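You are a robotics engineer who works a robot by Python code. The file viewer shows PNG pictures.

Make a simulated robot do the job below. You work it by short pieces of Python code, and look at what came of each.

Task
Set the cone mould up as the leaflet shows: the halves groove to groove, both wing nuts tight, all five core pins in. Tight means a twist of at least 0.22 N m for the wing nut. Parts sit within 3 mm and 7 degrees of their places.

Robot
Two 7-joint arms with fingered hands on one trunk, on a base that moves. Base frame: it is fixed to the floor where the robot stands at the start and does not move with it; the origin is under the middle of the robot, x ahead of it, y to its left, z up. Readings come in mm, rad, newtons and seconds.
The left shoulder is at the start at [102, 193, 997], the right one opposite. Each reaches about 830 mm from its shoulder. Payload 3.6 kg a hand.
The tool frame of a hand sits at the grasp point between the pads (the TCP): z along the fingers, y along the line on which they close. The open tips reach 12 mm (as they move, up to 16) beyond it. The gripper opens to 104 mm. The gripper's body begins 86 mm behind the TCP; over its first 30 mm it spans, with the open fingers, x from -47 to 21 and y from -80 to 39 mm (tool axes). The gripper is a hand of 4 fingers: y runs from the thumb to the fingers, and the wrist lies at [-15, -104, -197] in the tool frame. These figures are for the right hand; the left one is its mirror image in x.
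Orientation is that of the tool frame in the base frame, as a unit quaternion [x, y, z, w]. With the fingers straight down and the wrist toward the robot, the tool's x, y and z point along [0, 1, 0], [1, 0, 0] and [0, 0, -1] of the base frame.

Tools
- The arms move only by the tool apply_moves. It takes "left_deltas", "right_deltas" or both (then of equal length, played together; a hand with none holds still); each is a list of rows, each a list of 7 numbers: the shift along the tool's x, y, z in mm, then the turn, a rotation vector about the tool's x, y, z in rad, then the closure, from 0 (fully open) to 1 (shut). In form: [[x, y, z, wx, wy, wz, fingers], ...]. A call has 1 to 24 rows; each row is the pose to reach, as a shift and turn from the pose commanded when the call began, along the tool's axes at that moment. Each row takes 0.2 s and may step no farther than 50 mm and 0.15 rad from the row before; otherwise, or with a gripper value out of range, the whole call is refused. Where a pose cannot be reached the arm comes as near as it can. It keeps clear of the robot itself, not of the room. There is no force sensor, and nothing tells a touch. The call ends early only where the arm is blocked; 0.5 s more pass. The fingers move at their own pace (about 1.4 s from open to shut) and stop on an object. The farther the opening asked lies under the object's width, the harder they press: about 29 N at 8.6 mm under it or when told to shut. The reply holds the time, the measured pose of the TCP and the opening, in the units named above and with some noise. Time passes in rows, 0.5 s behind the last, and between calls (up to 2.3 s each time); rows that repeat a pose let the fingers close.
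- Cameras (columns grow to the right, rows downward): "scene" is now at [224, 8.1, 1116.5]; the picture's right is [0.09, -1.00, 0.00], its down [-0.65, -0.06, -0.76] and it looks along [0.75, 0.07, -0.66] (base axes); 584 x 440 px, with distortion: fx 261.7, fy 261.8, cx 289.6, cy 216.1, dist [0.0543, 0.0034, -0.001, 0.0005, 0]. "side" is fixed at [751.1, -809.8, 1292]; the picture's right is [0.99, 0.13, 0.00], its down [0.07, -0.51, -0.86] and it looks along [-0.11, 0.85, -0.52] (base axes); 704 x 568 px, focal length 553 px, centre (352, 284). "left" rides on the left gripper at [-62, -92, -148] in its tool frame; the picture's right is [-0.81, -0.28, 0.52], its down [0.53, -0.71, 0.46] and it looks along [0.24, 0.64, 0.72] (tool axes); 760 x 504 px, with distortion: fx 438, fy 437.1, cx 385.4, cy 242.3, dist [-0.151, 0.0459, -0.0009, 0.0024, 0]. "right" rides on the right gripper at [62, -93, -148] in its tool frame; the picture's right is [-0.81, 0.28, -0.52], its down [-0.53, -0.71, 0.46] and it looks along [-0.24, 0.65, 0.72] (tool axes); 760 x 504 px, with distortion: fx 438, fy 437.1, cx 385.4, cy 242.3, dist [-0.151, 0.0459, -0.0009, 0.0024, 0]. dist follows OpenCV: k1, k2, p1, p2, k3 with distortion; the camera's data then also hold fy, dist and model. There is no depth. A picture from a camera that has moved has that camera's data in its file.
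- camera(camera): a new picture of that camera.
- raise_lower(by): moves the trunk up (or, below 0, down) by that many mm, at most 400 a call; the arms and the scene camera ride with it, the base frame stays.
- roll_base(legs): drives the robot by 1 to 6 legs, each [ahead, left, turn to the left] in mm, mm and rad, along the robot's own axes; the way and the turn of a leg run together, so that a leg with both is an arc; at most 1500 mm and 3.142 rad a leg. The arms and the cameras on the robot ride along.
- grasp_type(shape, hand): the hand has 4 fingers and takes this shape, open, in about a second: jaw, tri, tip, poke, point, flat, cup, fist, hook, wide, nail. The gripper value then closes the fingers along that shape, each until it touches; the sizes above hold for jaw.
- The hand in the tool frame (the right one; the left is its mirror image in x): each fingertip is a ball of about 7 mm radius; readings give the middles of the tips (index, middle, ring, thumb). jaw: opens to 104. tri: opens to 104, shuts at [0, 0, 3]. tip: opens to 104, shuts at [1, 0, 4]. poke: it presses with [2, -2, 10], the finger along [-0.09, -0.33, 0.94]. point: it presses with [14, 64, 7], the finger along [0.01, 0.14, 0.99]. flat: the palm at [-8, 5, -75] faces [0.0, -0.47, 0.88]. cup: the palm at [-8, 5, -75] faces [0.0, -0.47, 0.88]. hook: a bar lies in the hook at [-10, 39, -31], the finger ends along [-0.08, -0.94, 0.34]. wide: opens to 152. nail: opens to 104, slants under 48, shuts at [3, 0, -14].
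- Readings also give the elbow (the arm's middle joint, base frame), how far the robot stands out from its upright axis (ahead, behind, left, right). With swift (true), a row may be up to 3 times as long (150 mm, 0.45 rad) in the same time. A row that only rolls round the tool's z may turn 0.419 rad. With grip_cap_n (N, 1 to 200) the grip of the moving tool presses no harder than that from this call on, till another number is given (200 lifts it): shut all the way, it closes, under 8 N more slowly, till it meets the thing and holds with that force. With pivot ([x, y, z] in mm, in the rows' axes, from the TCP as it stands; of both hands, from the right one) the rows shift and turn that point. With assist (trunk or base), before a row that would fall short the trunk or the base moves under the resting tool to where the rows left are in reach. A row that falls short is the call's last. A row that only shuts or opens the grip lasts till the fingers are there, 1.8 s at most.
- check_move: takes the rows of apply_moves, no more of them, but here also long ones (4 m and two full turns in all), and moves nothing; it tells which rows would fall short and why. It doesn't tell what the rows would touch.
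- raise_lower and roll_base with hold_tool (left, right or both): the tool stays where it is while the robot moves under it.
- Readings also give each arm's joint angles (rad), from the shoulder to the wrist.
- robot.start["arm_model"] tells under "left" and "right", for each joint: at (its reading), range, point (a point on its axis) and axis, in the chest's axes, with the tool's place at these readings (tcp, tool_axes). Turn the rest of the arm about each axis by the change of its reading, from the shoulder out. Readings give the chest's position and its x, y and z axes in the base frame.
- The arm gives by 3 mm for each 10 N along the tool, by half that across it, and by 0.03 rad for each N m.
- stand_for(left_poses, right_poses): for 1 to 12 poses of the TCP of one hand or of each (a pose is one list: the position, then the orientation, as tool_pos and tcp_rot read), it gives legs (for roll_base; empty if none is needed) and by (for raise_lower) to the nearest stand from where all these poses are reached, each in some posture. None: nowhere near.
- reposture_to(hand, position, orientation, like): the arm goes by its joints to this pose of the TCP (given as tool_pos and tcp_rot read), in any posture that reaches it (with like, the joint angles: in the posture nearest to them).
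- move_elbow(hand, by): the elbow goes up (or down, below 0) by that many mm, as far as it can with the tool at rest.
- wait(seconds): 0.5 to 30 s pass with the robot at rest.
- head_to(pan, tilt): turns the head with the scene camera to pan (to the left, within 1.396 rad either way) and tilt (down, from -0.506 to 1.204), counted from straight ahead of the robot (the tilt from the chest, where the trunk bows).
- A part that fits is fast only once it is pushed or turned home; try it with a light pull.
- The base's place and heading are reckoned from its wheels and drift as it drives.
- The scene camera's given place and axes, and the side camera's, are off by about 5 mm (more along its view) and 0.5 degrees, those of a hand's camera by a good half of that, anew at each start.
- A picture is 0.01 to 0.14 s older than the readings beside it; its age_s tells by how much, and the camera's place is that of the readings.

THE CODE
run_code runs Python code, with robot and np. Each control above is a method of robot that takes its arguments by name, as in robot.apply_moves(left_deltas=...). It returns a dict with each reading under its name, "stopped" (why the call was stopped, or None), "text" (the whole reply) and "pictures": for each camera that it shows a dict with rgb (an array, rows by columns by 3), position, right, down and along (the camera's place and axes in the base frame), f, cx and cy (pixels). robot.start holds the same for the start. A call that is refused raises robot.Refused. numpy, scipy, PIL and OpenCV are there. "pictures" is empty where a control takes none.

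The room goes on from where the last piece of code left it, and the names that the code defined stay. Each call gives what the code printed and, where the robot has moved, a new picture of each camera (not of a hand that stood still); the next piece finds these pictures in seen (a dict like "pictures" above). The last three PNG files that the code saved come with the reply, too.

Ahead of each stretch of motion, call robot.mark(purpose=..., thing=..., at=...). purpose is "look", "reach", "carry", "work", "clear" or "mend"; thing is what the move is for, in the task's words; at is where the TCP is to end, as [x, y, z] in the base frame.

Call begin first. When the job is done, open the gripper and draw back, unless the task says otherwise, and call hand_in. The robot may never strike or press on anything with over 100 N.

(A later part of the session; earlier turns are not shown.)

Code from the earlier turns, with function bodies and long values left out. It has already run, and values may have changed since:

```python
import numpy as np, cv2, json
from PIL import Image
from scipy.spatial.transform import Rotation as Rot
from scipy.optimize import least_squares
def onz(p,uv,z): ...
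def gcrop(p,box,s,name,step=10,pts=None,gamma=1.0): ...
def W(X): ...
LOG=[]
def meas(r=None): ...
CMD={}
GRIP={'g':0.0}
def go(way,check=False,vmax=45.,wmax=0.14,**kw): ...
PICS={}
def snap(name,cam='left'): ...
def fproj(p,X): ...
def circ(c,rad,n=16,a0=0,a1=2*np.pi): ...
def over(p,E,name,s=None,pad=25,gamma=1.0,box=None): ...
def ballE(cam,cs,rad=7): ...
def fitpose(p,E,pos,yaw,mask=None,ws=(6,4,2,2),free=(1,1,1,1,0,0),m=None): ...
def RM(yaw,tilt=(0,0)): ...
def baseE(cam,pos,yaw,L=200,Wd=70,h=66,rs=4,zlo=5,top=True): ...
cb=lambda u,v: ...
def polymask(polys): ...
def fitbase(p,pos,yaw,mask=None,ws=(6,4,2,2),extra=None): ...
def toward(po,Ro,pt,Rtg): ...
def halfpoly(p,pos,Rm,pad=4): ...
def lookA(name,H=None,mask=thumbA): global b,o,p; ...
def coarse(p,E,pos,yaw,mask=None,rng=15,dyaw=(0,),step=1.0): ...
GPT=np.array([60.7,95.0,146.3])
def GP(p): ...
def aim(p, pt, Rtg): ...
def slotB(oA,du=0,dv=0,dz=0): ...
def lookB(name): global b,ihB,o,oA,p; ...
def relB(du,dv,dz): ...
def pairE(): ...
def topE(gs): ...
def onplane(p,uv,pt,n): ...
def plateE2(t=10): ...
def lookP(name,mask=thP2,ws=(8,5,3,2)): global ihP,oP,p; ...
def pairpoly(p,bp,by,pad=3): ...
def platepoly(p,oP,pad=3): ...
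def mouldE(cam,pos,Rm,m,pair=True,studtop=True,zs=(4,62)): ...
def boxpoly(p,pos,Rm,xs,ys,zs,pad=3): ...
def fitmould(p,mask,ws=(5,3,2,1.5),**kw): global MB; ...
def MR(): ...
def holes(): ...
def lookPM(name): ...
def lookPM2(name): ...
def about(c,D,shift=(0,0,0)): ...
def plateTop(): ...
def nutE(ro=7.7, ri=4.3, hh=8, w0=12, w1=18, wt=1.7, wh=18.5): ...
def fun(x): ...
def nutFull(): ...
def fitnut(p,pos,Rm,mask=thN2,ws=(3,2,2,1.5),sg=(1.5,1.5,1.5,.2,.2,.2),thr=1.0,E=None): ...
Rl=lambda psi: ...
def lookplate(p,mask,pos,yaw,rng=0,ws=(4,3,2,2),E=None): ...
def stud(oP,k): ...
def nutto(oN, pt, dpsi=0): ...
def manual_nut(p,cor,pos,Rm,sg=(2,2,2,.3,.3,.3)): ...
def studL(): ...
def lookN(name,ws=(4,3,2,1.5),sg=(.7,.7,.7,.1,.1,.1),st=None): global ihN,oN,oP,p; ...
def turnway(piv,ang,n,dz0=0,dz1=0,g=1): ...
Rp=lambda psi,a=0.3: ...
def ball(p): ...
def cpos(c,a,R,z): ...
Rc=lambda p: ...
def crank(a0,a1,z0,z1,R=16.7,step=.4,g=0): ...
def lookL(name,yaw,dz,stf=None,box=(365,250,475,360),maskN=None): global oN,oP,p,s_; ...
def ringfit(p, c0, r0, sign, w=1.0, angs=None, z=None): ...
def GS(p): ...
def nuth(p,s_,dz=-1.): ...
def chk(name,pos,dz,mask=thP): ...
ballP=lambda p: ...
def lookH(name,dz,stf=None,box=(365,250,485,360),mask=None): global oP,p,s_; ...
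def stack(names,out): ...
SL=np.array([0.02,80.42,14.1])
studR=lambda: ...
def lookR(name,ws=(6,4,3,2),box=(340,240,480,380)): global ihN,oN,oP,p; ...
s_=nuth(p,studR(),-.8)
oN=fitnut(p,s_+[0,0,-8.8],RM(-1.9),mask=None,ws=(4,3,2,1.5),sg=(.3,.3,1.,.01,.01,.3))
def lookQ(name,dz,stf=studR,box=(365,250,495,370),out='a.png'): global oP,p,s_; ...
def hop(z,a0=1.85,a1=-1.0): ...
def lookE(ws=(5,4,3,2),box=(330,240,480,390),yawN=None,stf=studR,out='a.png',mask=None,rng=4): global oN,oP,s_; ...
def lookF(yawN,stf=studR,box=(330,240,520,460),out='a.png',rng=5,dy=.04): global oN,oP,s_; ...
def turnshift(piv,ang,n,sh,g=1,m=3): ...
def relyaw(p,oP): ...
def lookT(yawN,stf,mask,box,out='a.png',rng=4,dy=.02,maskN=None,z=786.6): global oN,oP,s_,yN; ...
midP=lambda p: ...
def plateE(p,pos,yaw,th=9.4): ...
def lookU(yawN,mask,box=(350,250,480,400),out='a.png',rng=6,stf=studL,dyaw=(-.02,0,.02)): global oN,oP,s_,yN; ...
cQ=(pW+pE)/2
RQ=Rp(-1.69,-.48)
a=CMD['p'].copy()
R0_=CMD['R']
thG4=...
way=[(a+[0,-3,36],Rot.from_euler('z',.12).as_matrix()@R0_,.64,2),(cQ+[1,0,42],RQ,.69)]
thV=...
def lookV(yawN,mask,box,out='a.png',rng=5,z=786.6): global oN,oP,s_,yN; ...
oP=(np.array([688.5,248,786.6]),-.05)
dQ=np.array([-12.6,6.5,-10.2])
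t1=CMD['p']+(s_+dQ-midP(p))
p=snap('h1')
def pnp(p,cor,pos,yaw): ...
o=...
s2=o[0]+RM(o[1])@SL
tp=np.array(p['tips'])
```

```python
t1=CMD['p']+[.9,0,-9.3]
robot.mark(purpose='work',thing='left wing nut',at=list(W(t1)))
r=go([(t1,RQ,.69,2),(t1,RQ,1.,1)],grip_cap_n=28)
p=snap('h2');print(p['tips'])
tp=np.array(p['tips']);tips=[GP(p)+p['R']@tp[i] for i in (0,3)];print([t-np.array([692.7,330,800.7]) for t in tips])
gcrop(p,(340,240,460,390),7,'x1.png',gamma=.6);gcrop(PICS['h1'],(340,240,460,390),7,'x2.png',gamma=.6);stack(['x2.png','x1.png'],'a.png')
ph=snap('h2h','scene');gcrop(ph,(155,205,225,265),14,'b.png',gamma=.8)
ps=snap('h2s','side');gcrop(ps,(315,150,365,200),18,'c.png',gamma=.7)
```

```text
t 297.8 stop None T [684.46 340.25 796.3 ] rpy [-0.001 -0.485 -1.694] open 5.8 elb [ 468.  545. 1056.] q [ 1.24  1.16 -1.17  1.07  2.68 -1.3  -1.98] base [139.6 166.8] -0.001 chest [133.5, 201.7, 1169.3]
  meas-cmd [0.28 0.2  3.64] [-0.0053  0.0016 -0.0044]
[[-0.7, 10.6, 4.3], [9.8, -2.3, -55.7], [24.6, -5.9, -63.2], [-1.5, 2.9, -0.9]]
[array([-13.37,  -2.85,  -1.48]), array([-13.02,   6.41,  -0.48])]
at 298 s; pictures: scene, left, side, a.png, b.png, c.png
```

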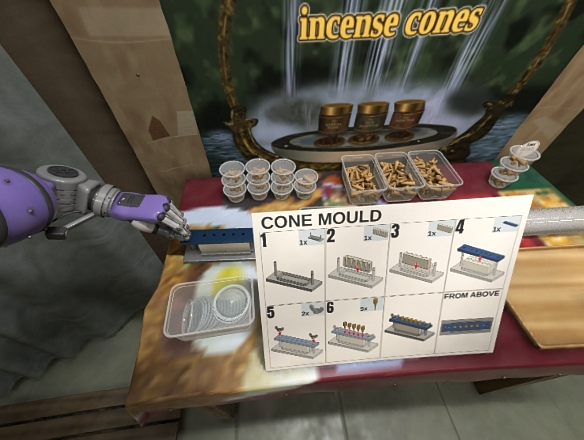

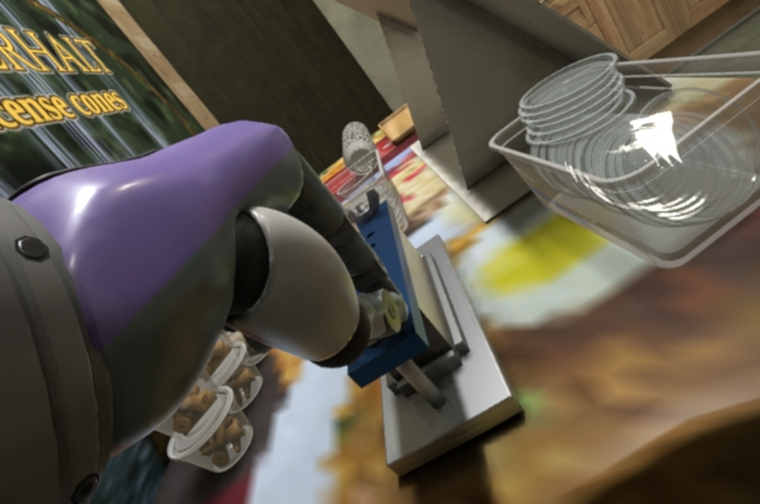

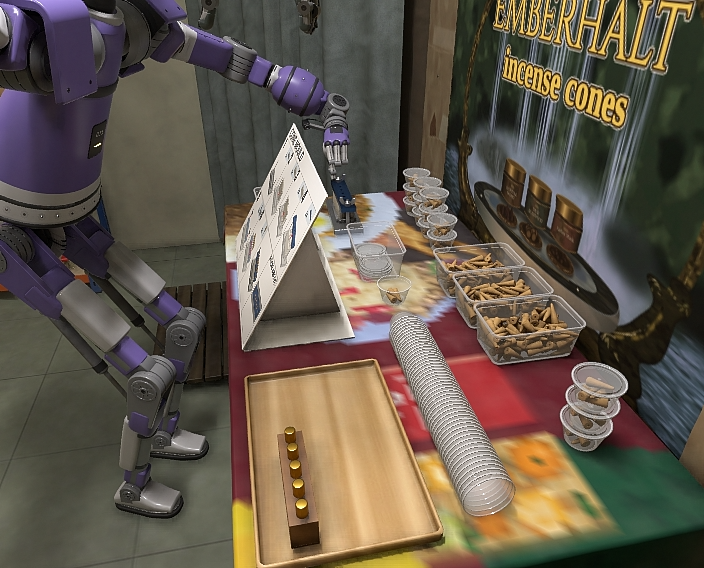

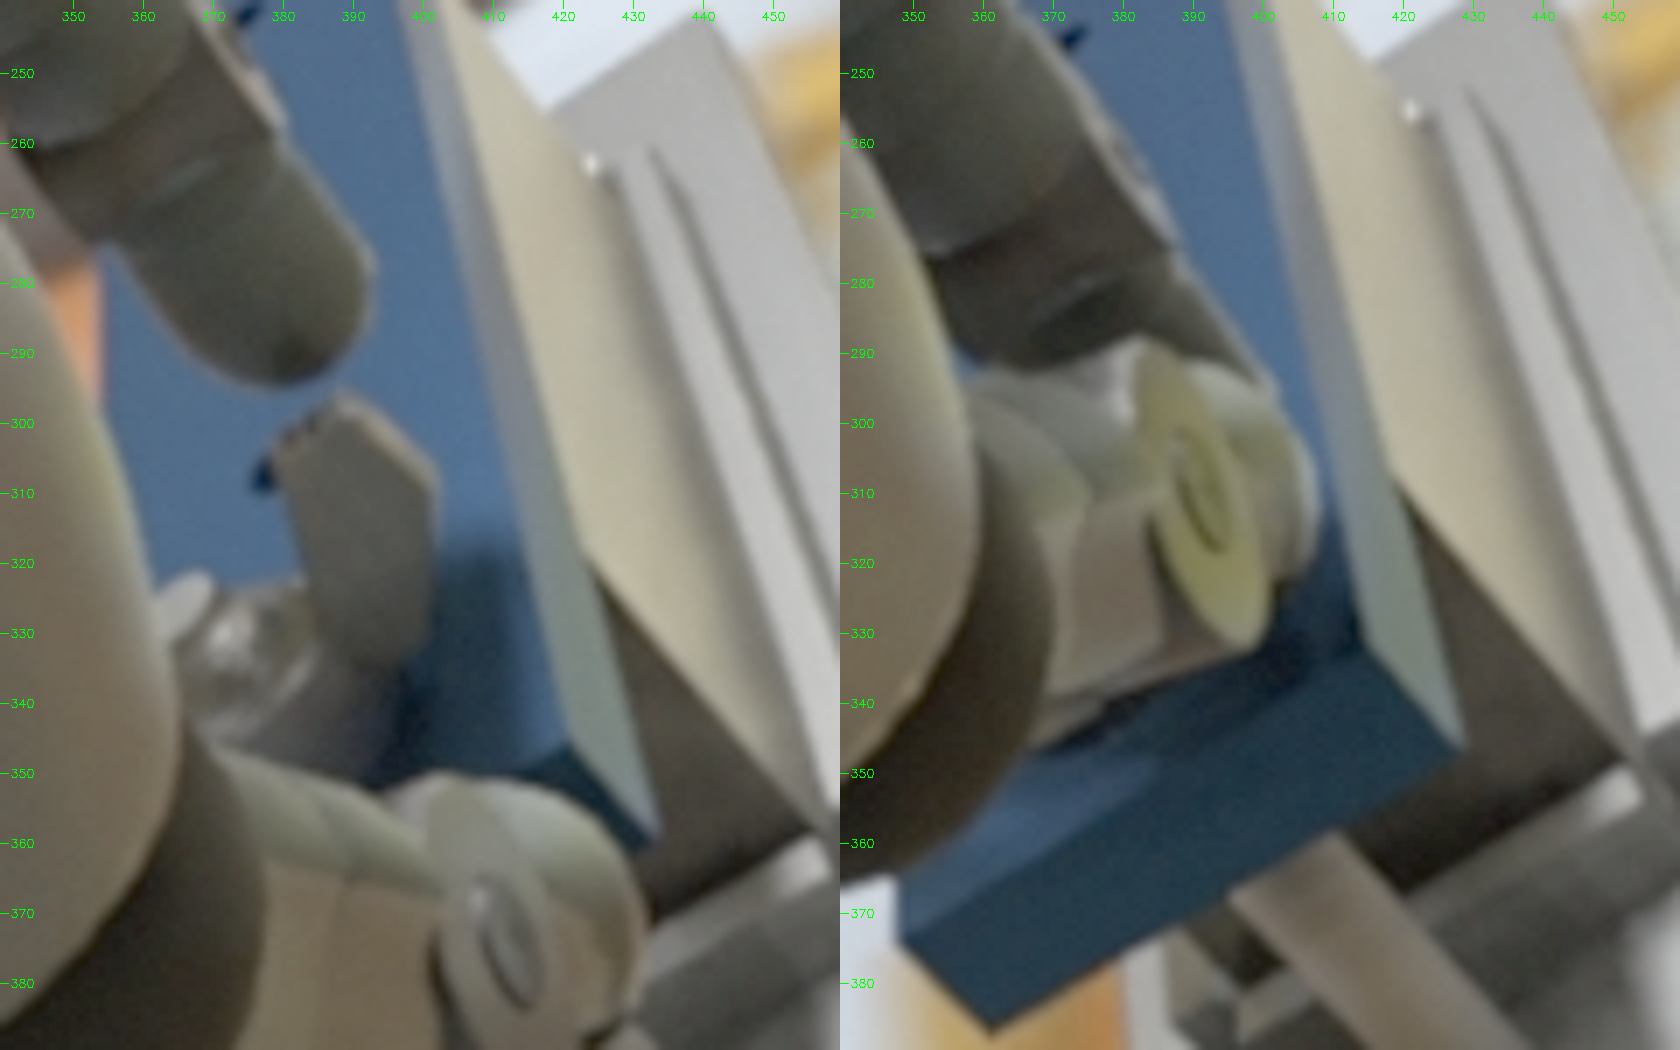

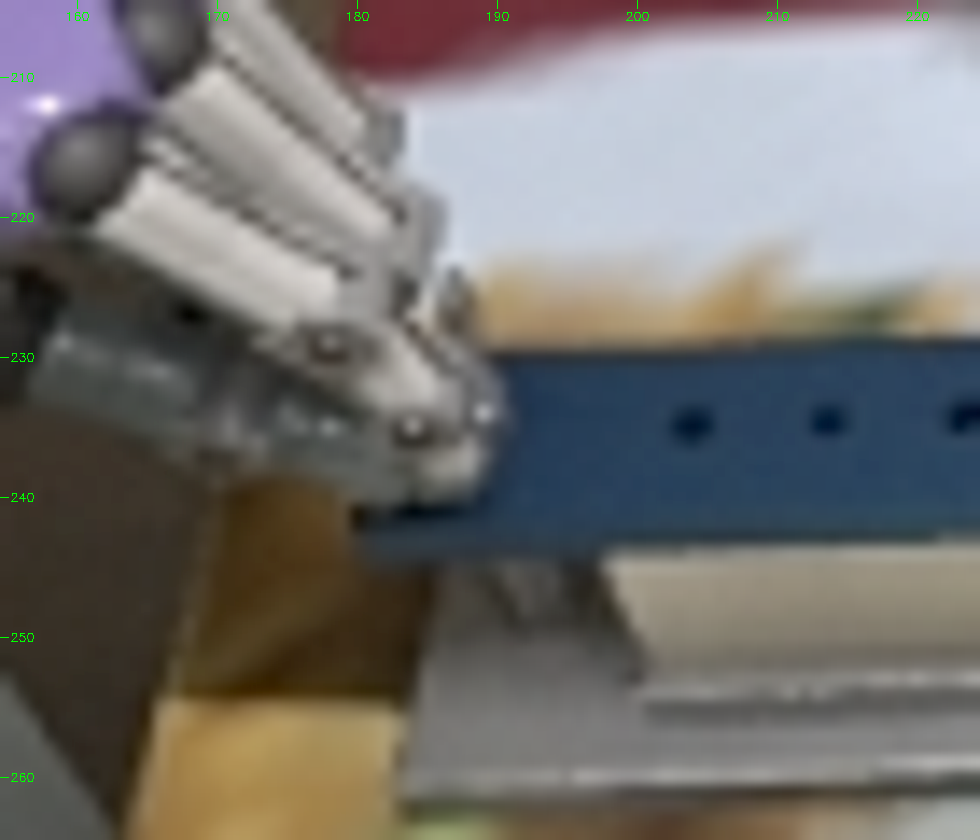

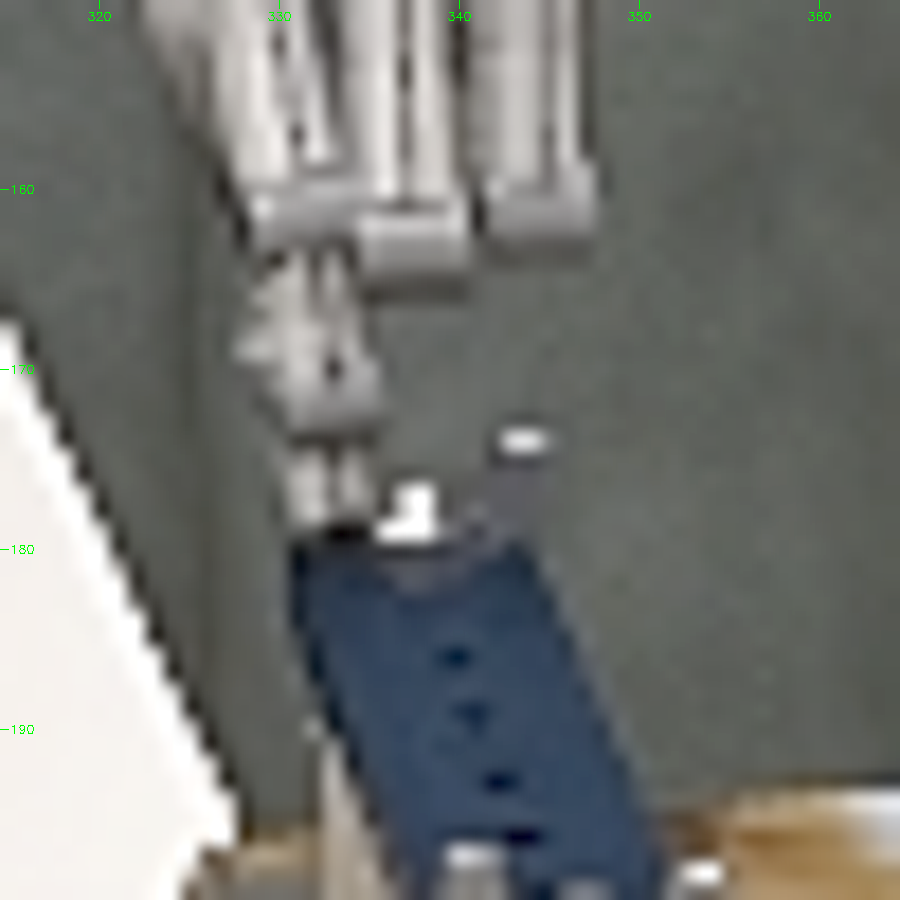

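```python
import inspect
p=snap('h3','left')
print(p['tcp'],p['tips'])
from PIL import Image
Image.fromarray(p['rgb']).save('h3.png')
s=snap('s3','side'); Image.fromarray(s['rgb']).save('s3.png')
c=snap('c3','scene'); Image.fromarray(c['rgb']).save('c3.png')
print(CMD,GRIP,oP)
```

```text
[684.46 340.25 796.3 ] [[-0.7, 10.6, 4.3], [9.8, -2.3, -55.7], [24.6, -5.9, -63.2], [-1.5, 2.9, -0.9]]
{'p': array([684.18, 340.05, 792.66]), 'R': array([[ 0.99, -0.11, -0.05],
       [-0.12, -0.88, -0.46],
       [ 0.  ,  0.46, -0.89]])} {'g': 1.0} (array([689.17, 247.77, 786.35]), np.float64(-0.047759133136900875), array([-0.,  0.]), [({'position': array([638.74, 496.57, 889.  ]), 'right': array([-0.8 ,  0.1 , -0.59]), 'down': array([ 0.58,  0.35, -0.73]), 'along': array([ 0.13, -0.93, -0.34]), 'f': 438.0, 'cx': 385.4, 'cy': 242.3, 'fy': 437.1, 'dist': array([-0.15,  0.05, -0.  ,  0.  ,  0.  ]), 'model': 'radial', 'age_s': 0.037, 'rgb': array([[[83, 94, 86],
        [79, 89, 80],
        [71, 81, 70],
        ...,
        [66, 54, 35],
        [67, 55, 37],
        [69, 56, 40]],

       [[78, 88, 79],
        [80, 91, 81],
        [77, 87, 76],
        ...,
        [69, 58, 39],
        [69, 57, 39],
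        [69, 56, 39]],

       [[69, 79, 69],
        [76, 87, 77],
        [81, 91, 81],
        ...,
        [68, 57, 39],
        [68, 57, 39],
        [68, 56, 39]],

       ...,

       [[32, 29, 23],
        [33, 30, 24],
        [31, 29, 22],
        ...,
        [30, 22, 10],
        [30, 21,  9],
        [29, 20,  8]],

       [[33, 30, 24],
        [32, 30, 24],
        [32, 30, 23],
        ...,
        [29, 21,  8],
        [29, 20,  8],
        [30, 21,  9]],

       [[33, 29, 24],
        [32, 29, 23],
        [32, 30, 24],
        ...,
        [30, 22, 10],
        [30, 22, 10],
        [31, 21, 10]]], shape=(504, 760, 3), dtype=uint8), 'tcp': array([681.87, 338.3 , 802.4 ]), 'R': array([[ 0.99, -0.11, -0.06],
       [-0.12, -0.88, -0.46],
       [-0.  ,  0.46, -0.89]]), 'tips': [[0.0, 22.8, 4.3], [7.4, -4.2, -48.5], [25.1, -6.3, -55.4], [-1.1, -24.6, 2.1]]}, array([[703.35, 167.37, 786.35,   0.05,   1.  ,  -0.  ],
       [703.68, 174.28, 786.35,   0.05,   1.  ,  -0.  ],
       [704.01, 181.2 , 786.35,   0.05,   1.  ,  -0.  ],
       ...,
       [667.11, 163.3 , 786.35,  -0.05,  -1.  ,   0.  ],
       [666.94, 159.55, 786.35,  -0.05,  -1.  ,   0.  ],
       [666.76, 155.81, 786.35,  -0.05,  -1.  ,   0.  ]], shape=(206, 6)))])
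at 298 s; pictures: h3.png, s3.png, c3.png
```

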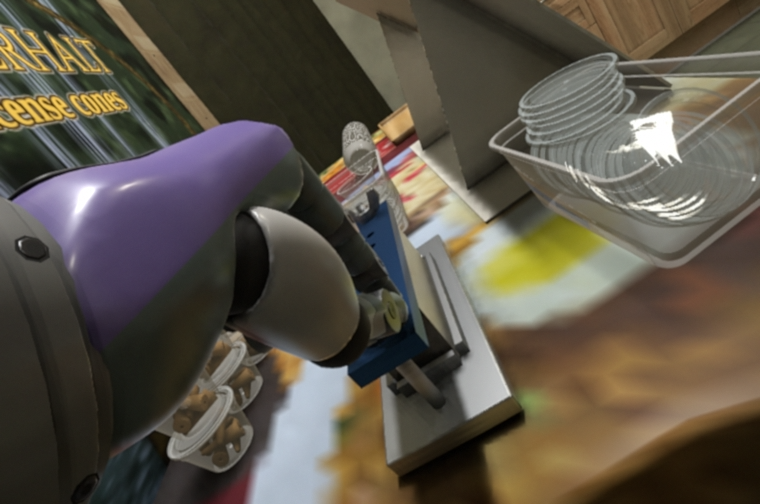

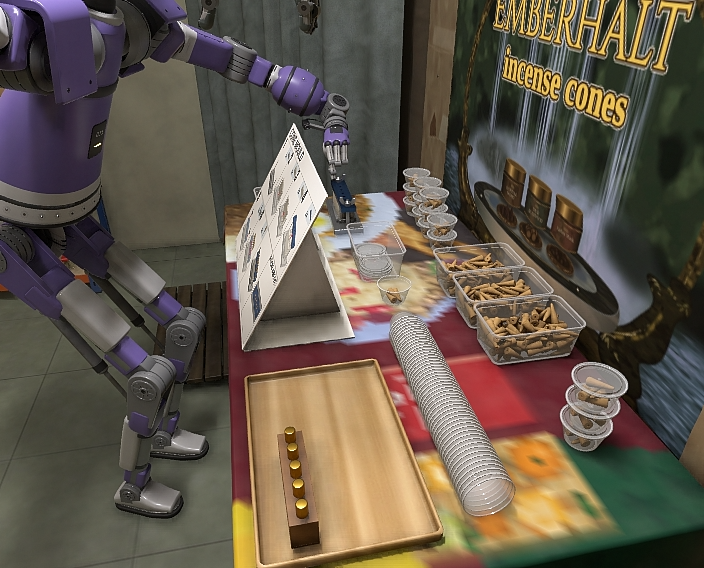

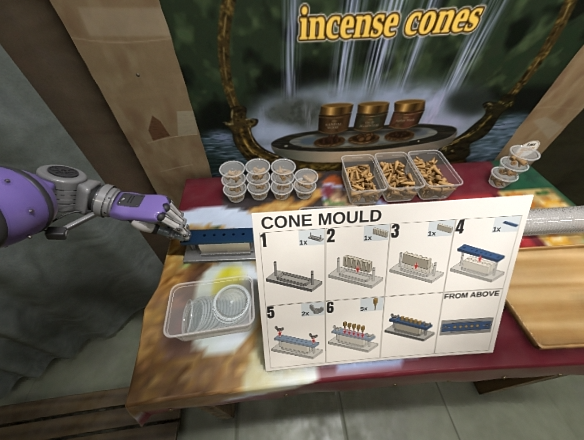

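```python
np.set_printoptions(precision=2,suppress=True,linewidth=200)
for l in LOG[-30:]:
    pp,Rm=meas(l)
    tp=np.array(l['left_fingertips'])
    yaw=np.arctan2(Rm[1,1],Rm[0,1]); pit=np.arcsin(Rm[2,1])
    print(round(l['time'],1),pp,'yaw %.3f pit %.3f'%(yaw,pit),'open',l['left_opening'],tp[0],tp[3],'| I',pp+Rm@tp[0],'Th',pp+Rm@tp[3])
print(GPT)
for k in ('h1','h2','h3'):
    if k in PICS:
        q=PICS[k];tp=np.array(q['tips']);print(k,q['tcp'],GP(q),GP(q)+q['R']@tp[0],GP(q)+q['R']@tp[3])
```

```text
238.2 [700.46 155.55 820.  ] yaw -1.155 pit -0.100 open 0.0 [-2.9 -2.7  2. ] [ -6.4  -3.8 -41.3] | I [696.63 157.01 818.29] Th [694.87 152.69 861.49]
242.5 [699.73 155.59 818.6 ] yaw -1.154 pit -0.100 open 0.0 [-2.6  0.8  2.9] [ -5.8  -2.9 -40.8] | I [697.55 154.07 815.64] Th [694.96 152.2  859.5 ]
243.4 [696.78 172.93 835.7 ] yaw -1.002 pit 0.003 open 0.0 [-2.6  0.8  2.9] [ -5.8  -2.9 -40.8] | I [695.02 170.85 832.81] Th [690.39 172.42 876.51]
244.3 [697.1  172.93 835.8 ] yaw -1.002 pit 0.000 open 94.8 [-0.7 55.8  4. ] [ -0.4 -56.1   1.8] | I [726.55 125.53 831.81] Th [666.53 219.97 834.  ]
247.3 [687.89 168.41 797.3 ] yaw -0.921 pit 0.040 open 27.7 [ -1.5  19.3 -14.1] [ -1.8 -22.  -15.1] | I [697.98 152.57 812.16] Th [672.76 185.28 811.49]
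248.4 [689.39 166.93 779.3 ] yaw -0.921 pit 0.040 open 24.9 [ -2.7  20.2 -14.4] [ -2.  -20.7 -14.2] | I [699.06 149.66 794.49] Th [674.91 182.63 792.65]
250.0 [693.53 168.77 780.2 ] yaw -0.920 pit 0.039 open 11.2 [ -8.   12.  -13.1] [ -3.7 -13.9 -16.6] | I [694.08 154.75 793.72] Th [681.72 178.04 796.24]
252.3 [695.24 160.34 780.7 ] yaw -1.718 pit 0.048 open 10.5 [ -8.2  11.2 -13.7] [ -7.  -15.1 -14.6] | I [685.56 151.13 794.91] Th [690.62 176.98 794.54]
253.7 [689.71 158.14 781.5 ] yaw -2.316 pit 0.047 open 10.4 [ -8.2  11.2 -13.7] [ -5.7 -14.8 -14.6] | I [676.43 156.04 795.63] Th [695.9  173.47 795.33]
255.3 [685.3  157.35 781.5 ] yaw -2.996 pit 0.046 open 9.7 [ -5.9  10.5 -14.6] [ -9.  -13.4 -14.8] | I [674.71 161.89 796.51] Th [697.89 168.42 795.59]
256.3 [684.05 158.63 781.8 ] yaw 2.992 pit 0.043 open 8.9 [ -2.1  10.4 -14.1] [ -9.7 -12.6 -14.8] | I [674.71 162.26 796.32] Th [698.59 166.36 795.97]
257.8 [682.47 156.53 780.4 ] yaw 2.982 pit 0.043 open 31.6 [ -2.3  21.  -14.7] [ -0.1 -25.1 -14.9] | I [662.77 162.14 795.98] Th [707.9  152.66 794.2 ]
260.9 [698.19 158.78 854.3 ] yaw -1.860 pit -0.497 open 71.6 [-0.1 43.7  3.8] [  0.1 -45.1   3.3] | I [687.65 123.73 830.11] Th [710.03 198.25 872.91]
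261.8 [698.44 158.58 853.8 ] yaw -1.864 pit -0.495 open 89.8 [ 0.1 57.7  2.8] [ -0.2 -58.7   0.9] | I [684.22 111.24 823.91] Th [713.32 208.48 880.91]
263.1 [698.36 157.13 839.7 ] yaw -1.864 pit -0.495 open 54.3 [-0.4 31.4  4.4] [ -1.1 -35.2   2.5] | I [690.57 132.81 820.9 ] Th [706.6  188.23 854.24]
264.6 [698.39 152.67 801.3 ] yaw -1.864 pit -0.495 open 33.4 [-0.2 23.8  3.5] [  0.2 -24.3   3.1] | I [692.61 134.28 786.91] Th [705.18 174.49 810.12]
270.4 [697.92 155.27 791.2 ] yaw -1.862 pit -0.479 open 13.7 [-1.8 12.9  4.1] [ -0.8 -12.2   2.7] | I [693.45 146.63 781.62] Th [700.61 167.06 794.43]
276.2 [696.97 154.97 805.7 ] yaw -1.864 pit -0.495 open 36.5 [-0.8 25.2  4. ] [  0.  -25.8   2.6] | I [690.34 135.79 790.2 ] Th [703.88 177.88 815.68]
279.4 [697.01 326.76 823.9 ] yaw -0.269 pit 0.018 open 25.2 [ 0.4 19.9  3.6] [ -0.1 -20.6   3. ] | I [716.36 321.82 820.66] Th [677.18 332.12 820.52]
280.5 [698.81 324.33 799.3 ] yaw -0.270 pit 0.018 open 25.2 [ 0.4 19.9  3.6] [ -0.1 -20.6   3. ] | I [718.16 319.4  796.07] Th [678.99 329.7  795.92]
281.7 [697.89 325.92 798.7 ] yaw -0.268 pit 0.017 open 15.9 [-1.8 13.8  3.1] [ -0.2 -12.7   3. ] | I [710.76 320.52 795.84] Th [685.64 329.08 795.49]
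283.5 [699.92 324.15 800.9 ] yaw -1.164 pit 0.029 open 10.5 [-3.   6.5  1.8] [-2.9 -6.3  0.6] | I [699.76 316.95 799.28] Th [694.77 328.78 800.12]
284.2 [699.43 323.05 800.1 ] yaw -1.170 pit 0.026 open 17.2 [-1.  11.8  1.8] [-1.9 -7.7  0.7] | I [703.12 311.76 798.61] Th [694.68 329.39 799.2 ]
286.3 [697.63 327.92 797.7 ] yaw -2.174 pit 0.024 open 20.6 [ 0.6 17.2  3.7] [ -0.7 -19.4   2.8] | I [688.33 313.34 794.42] Th [708.01 344.23 794.43]
287.9 [694.77 327.01 798.4 ] yaw -2.787 pit 0.025 open 19.5 [-0.2 18.   4.9] [ -2.1 -18.1   2.6] | I [677.72 320.89 793.95] Th [710.95 335.24 795.34]
289.2 [693.72 323.99 797.8 ] yaw 2.992 pit 0.025 open 21.3 [-0.2 18.   4.9] [  1.  -16.9   2.7] | I [675.83 326.86 793.34] Th [710.21 320.49 794.69]
290.1 [694.63 325.68 804.  ] yaw 2.993 pit 0.024 open 39.5 [ 0.3 28.1  4.1] [  0.1 -27.7   2.9] | I [666.7  329.57 800.59] Th [721.92 321.48 800.43]
293.3 [679.98 336.84 832.  ] yaw -1.691 pit 0.481 open 31.2 [ 0.  22.8  4.3] [ -1.1 -24.6   2.1] | I [677.3  314.8  838.74] Th [681.39 357.65 818.75]
294.3 [681.87 338.3  802.4 ] yaw -1.693 pit 0.483 open 31.1 [ 0.  22.8  4.3] [ -1.1 -24.6   2.1] | I [679.14 316.28 809.19] Th [683.32 359.08 789.11]
297.8 [684.46 340.25 796.3 ] yaw -1.694 pit 0.485 open 5.8 [-0.7 10.6  4.3] [-1.5  2.9 -0.9] | I [682.36 329.04 797.44] Th [682.71 338.31 798.45]
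[ 60.7  95.  146.3]
h1 [681.87 338.3  802.4 ] [679.93 338.15 803.44] [677.21 316.13 810.23] [681.38 358.93 790.15]
h2 [684.46 340.25 796.3 ] [681.43 338.36 798.07] [679.33 327.15 799.22] [679.68 336.41 800.22]
h3 [684.46 340.25 796.3 ] [681.43 338.36 798.07] [679.33 327.15 799.22] [679.68 336.41 800.22]
at 298 s; pictures: none, as the robot has not moved
```

```python
RQ2=Rp(-1.69,-.60)
Rpl=RM(oP[1])
Iw=oP[0]+Rpl@np.array([-14.5,72.2,11.0])
It=np.array([-1,16.5,4.2]);Tht=np.array([-1,-16.5,2.3])
gp=Iw-RQ2@It
print('GP target',gp,'thumb',Rpl.T@(gp+RQ2@Tht-oP[0]))
off=np.array([2.4,1.0,-1.4])   # TCP reading minus camera-based grasp point, mean of h1,h2
tgt=gp+off
print(tgt)
way=[(np.array([684.3,340.2,797.0]),RQ,.69,1),(np.array([684.3,340.2,800.0]),RQ,.69,2),(tgt+[0,0,3],RQ2,.69,3)]
go(way,check=True)
robot.mark(purpose="mend",thing="left wing nut",at=list(W(tgt+[0,0,3])))
r=go(way)
p=snap('h4');Image.fromarray(p['rgb']).save('h4.png');print(p['tcp'],GP(p),p['tips'])
```

```text
GP target [681.03 336.33 791.5 ] thumb [-12.48 100.44  -6.07]
[683.43 337.33 790.1 ]
6 every row is in reach
left fingertips at the last pose, as now bent (base frame): [[534.0, 532.0, 797.0], [534.0, 578.0, 837.0], [548.0, 588.0, 842.0], [531.0, 541.0, 796.0]]
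t 299.5 stop None T [682.23 337.21 793.1 ] rpy [ 0.001 -0.605 -1.689] open 35.3 elb [ 462.  533. 1024.] q [ 1.07  1.06 -0.9   0.95  2.63 -1.44 -2.  ] base [139.6 166.8] -0.001 chest [133.3, 200.6, 1169.8]
  meas-cmd [-1.2  -0.12 -0.  ] [-0.0049 -0.0005  0.0018]
[682.23 337.21 793.1 ] [680.42 335.61 796.23] [[-0.2, 23.7, 3.7], [9.2, -3.1, -48.3], [25.3, -7.3, -55.4], [0.0, -23.9, 3.2]]
at 300 s; pictures: scene, left, side, h4.png
```

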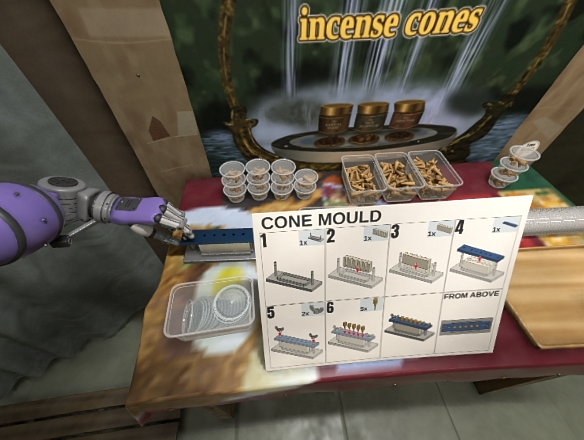

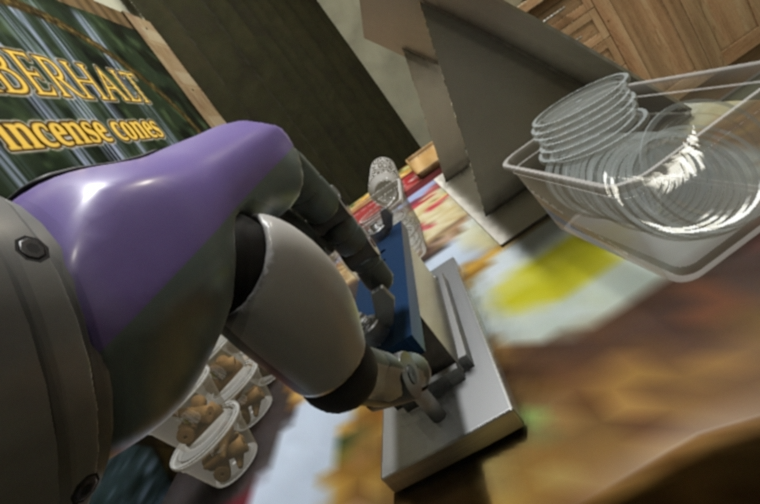

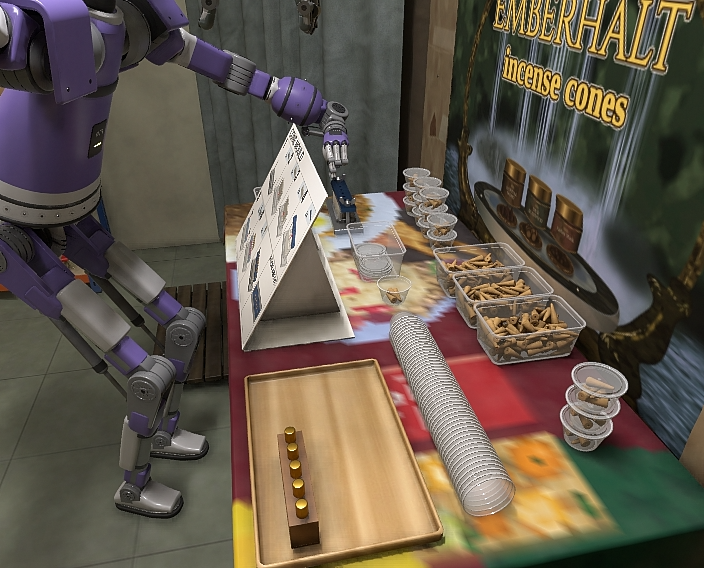

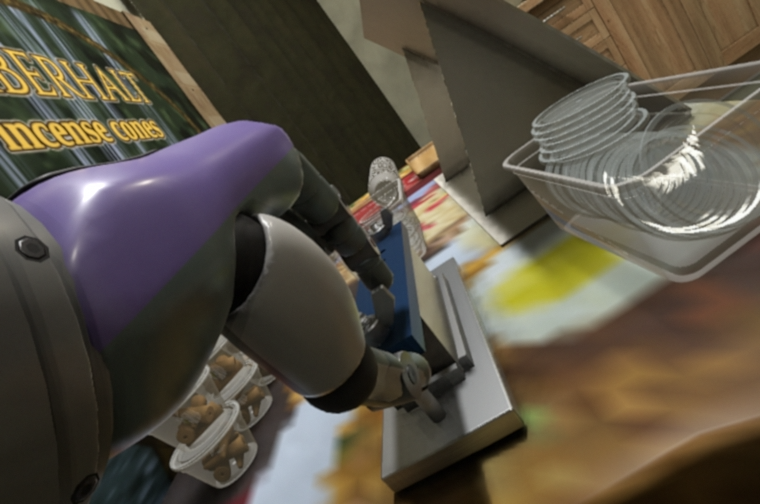

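```python
thX=polymask([(0,0),(380,0),(350,200),(398,270),(392,290),(366,295),(366,345),(430,350),(435,400),(330,420),(100,504),(0,504)])
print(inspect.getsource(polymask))
oP0=oP
lookV(-1.59,thX,(320,190,480,430))
Rpl=RM(oP[1]);tp=np.array(p['tips'])
for i in (0,3): print(Rpl.T@(GP(p)+p['R']@tp[i]-oP[0]))
gcrop(p,(320,190,480,430),4,'b.png',step=20,gamma=.6)
```

```text
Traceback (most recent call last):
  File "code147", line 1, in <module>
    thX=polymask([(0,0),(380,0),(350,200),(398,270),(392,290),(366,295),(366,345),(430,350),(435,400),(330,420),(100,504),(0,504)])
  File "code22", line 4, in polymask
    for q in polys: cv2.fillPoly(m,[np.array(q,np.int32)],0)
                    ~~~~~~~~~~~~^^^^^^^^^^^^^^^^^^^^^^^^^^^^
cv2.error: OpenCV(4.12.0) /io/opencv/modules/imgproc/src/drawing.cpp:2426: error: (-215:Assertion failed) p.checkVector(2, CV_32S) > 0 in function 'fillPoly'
at 300 s; pictures: none, as the robot has not moved
```

```python
thX=polymask([[(0,0),(380,0),(350,200),(398,270),(392,290),(366,295),(366,345),(430,350),(435,400),(330,420),(100,504),(0,504)]])
oP0=oP
lookV(-1.59,thX,(320,190,480,430))
Rpl=RM(oP[1]);tp=np.array(p['tips'])
for i in (0,3): print(Rpl.T@(GP(p)+p['R']@tp[i]-oP[0]))
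gcrop(p,(320,190,480,430),4,'b.png',step=20,gamma=.6)
```

```text
coarse (np.float64(1083.6090703392902), np.float64(-1.0), np.float64(1.0), 0)
n 83 med px 0.189
 pos [687.95 248.22 786.65] yaw -0.0495 tilt 0.0000 0.0000 sd [0.123 0.649 0.263 0.001 0.    0.   ]
n 29 med px 0.25
 nut [693.25 329.42 786.79] zxy [-1.481 -0.001  0.011] sd [0.14 0.44 0.19 0.01 0.01 0.02] in grasp [13.45 -1.55 10.42]
nut-stud [  1.3    0.88 -13.96] nut yaw - plate yaw -1.431
stud [691.95 328.54 800.75] index-stud [-14.26 -14.35   5.91] thumb-stud [ -9.42  24.79 -20.74] [-0.2, 23.7, 3.7] [0.0, -23.9, 3.2]
[-13.52  65.38  20.01]
[-10.61 104.71  -6.64]
at 300 s; pictures: a.png, b.png
```

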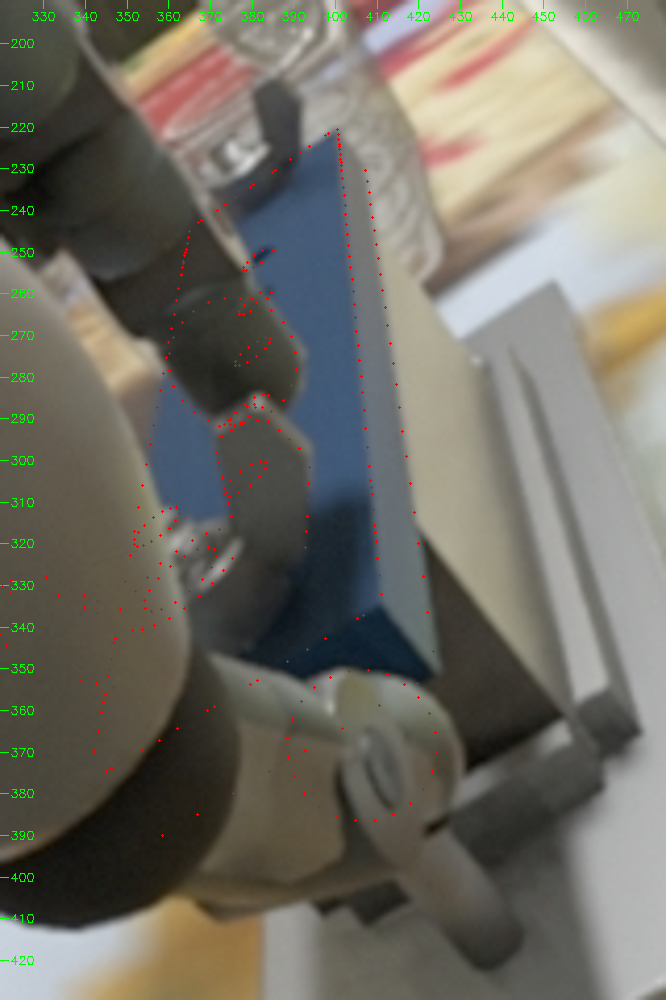

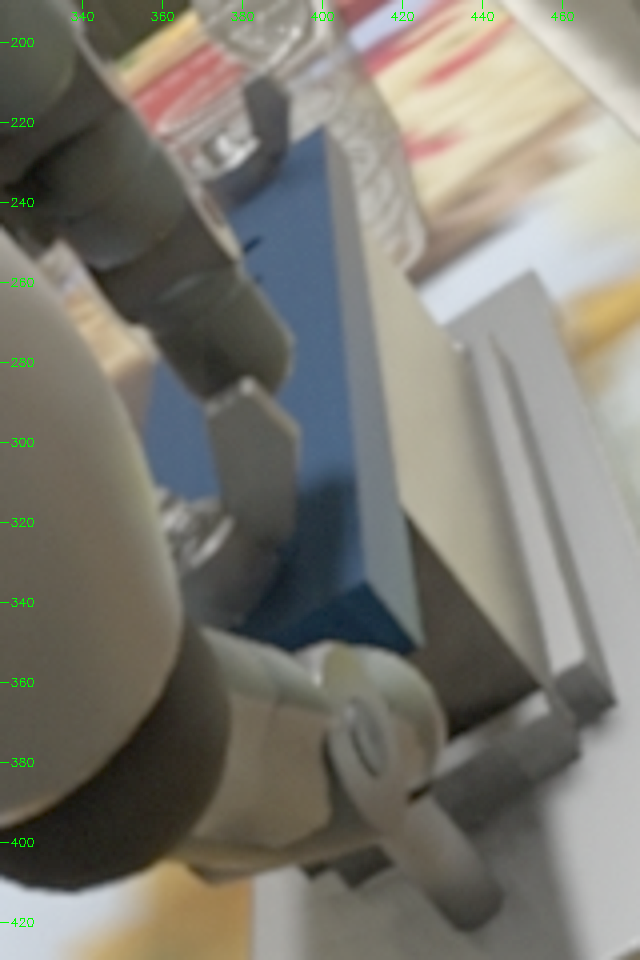

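```python
tg=CMD['p']+Rpl@np.array([-1.2,1.7,-4.6])
robot.mark(purpose="work",thing="left wing nut",at=list(W(tg)))
r=go([(tg,RQ2,.69,1),(tg,RQ2,.70,1),(tg,RQ2,1,1),(tg,RQ2,1,4)],grip_cap_n=28)
p=snap('h5');print(p['tcp'],GP(p),p['tips'])
tp=np.array(p['tips'])
for i in (0,3): print(Rpl.T@(GP(p)+p['R']@tp[i]-oP[0]))
gcrop(p,(320,190,480,430),4,'b.png',step=20,gamma=.6)
```

```text
t 303.4 stop None T [679.92 343.64 791.9 ] rpy [ 0.003 -0.6   -1.692] open 0.2 elb [ 462.  533. 1024.] q [ 1.07  1.06 -0.89  0.94  2.63 -1.45 -2.  ] base [139.64 166.89] -0.001 chest [131.4, 202.4, 1171.0]
  meas-cmd [-2.39  4.55  3.4 ] [-0.0007 -0.0021 -0.0001]
[679.92 343.64 791.9 ] [678.38 341.52 795.3 ] [[-2.5, 4.2, 4.4], [8.2, -3.6, -47.3], [25.3, -7.3, -55.4], [-3.6, -8.1, 2.7]]
[-17.08  86.96   7.39]
[-17.39  98.12   1.84]
at 303 s; pictures: scene, left, side, b.png
```

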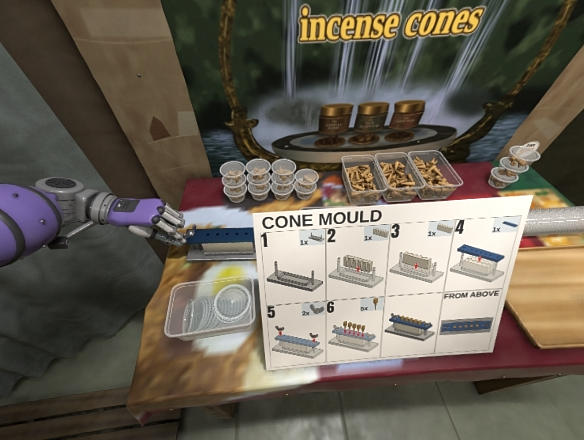

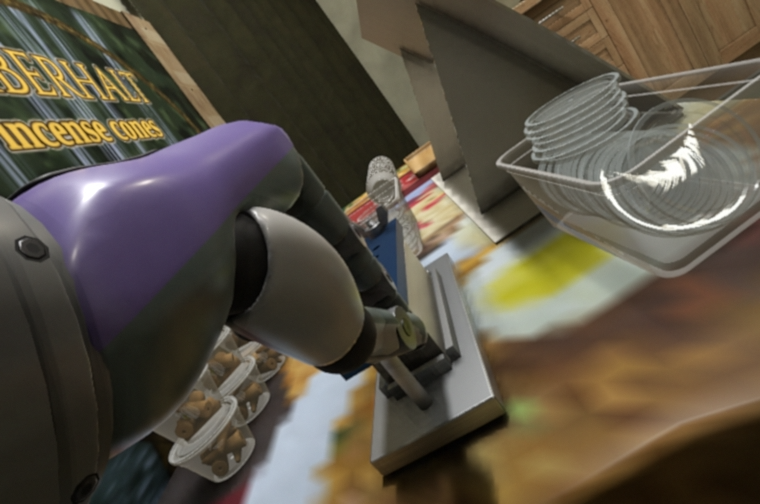

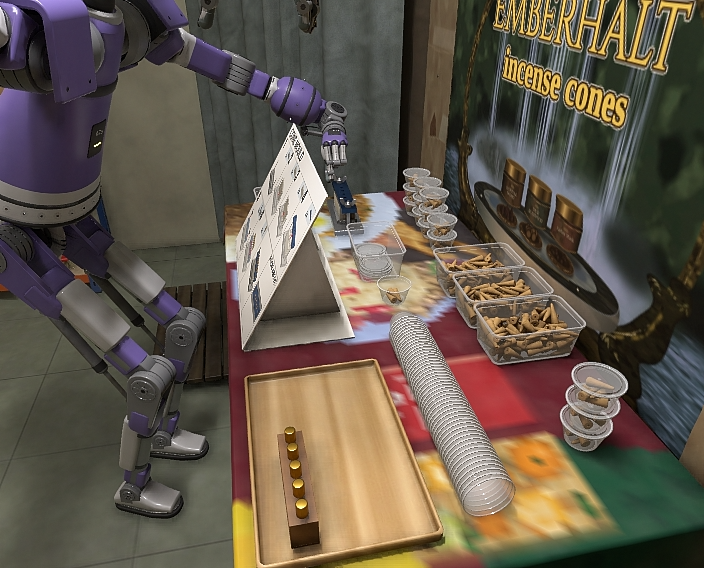

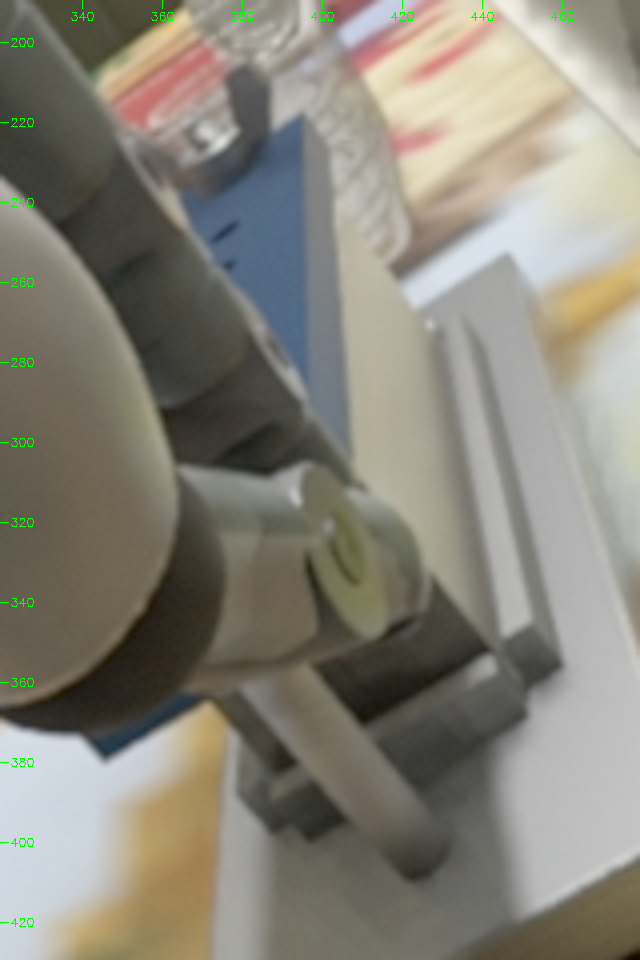

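```python
c=snap('c5','scene');s=snap('s5','side')
gcrop(c,(165,210,225,265),12,'a.png',step=10,gamma=.7)
gcrop(s,(320,150,365,215),12,'b.png',step=10,gamma=.7)
gcrop(PICS['h3'],(320,190,480,430),4,'c.png',step=20,gamma=.6)
```

```text
at 303 s; pictures: a.png, b.png, c.png
```

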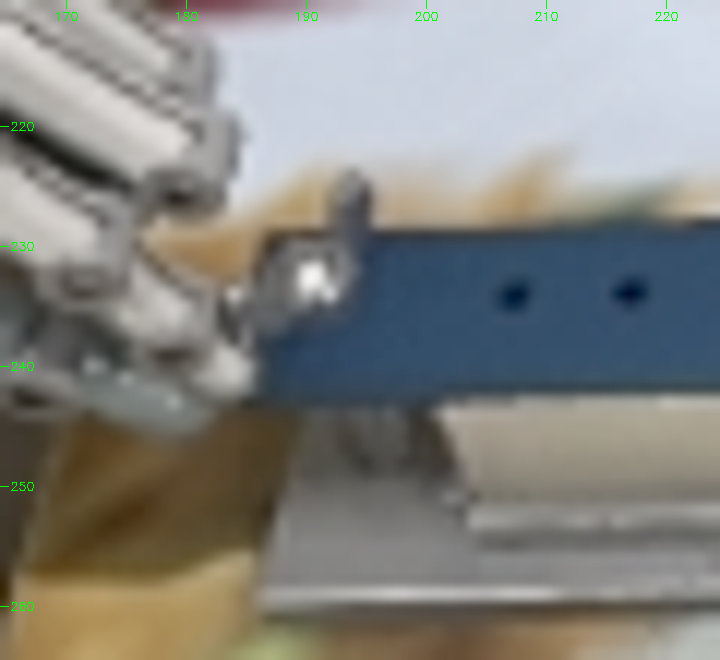

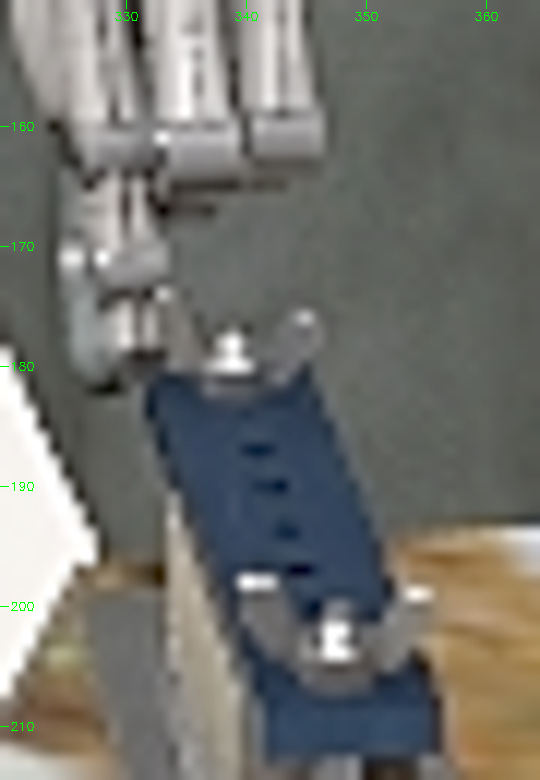

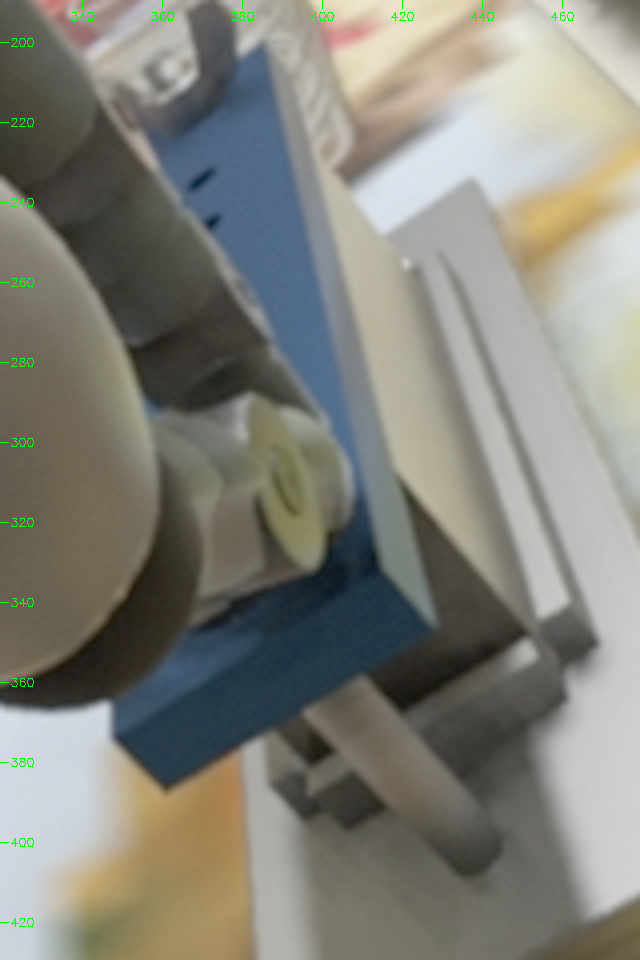

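```python
gcrop(PICS['c3'],(165,210,225,265),12,'a.png',step=10,gamma=.7)
gcrop(PICS['s3'],(320,150,365,215),12,'b.png',step=10,gamma=.7)
stack(['a.png','b.png'],'c.png')
st=onz(c,(190.5,232.4),800.7);fw=onz(c,(193.8,224.6),806);print(st,fw,fw-st)
for a,b in (((333,174),(345,176.2)),((340.8,198),(354.3,199))):
    A,B=onz(s,a,806),onz(s,b,806);print(A,B,np.arctan2(*(B-A)[1::-1]),np.linalg.norm(B-A))
```

```text
[695.86 317.6  800.7 ] [713.88 311.65 806.  ] [18.02 -5.95  5.3 ]
[666.76 317.12 806.  ] [693.53 295.28 806.  ] -0.6841405852087709 34.555104973304054
[656.75 156.81 806.  ] [685.84 144.73 806.  ] -0.39358129344703807 31.495032312837886
at 303 s; pictures: a.png, b.png, c.png
```

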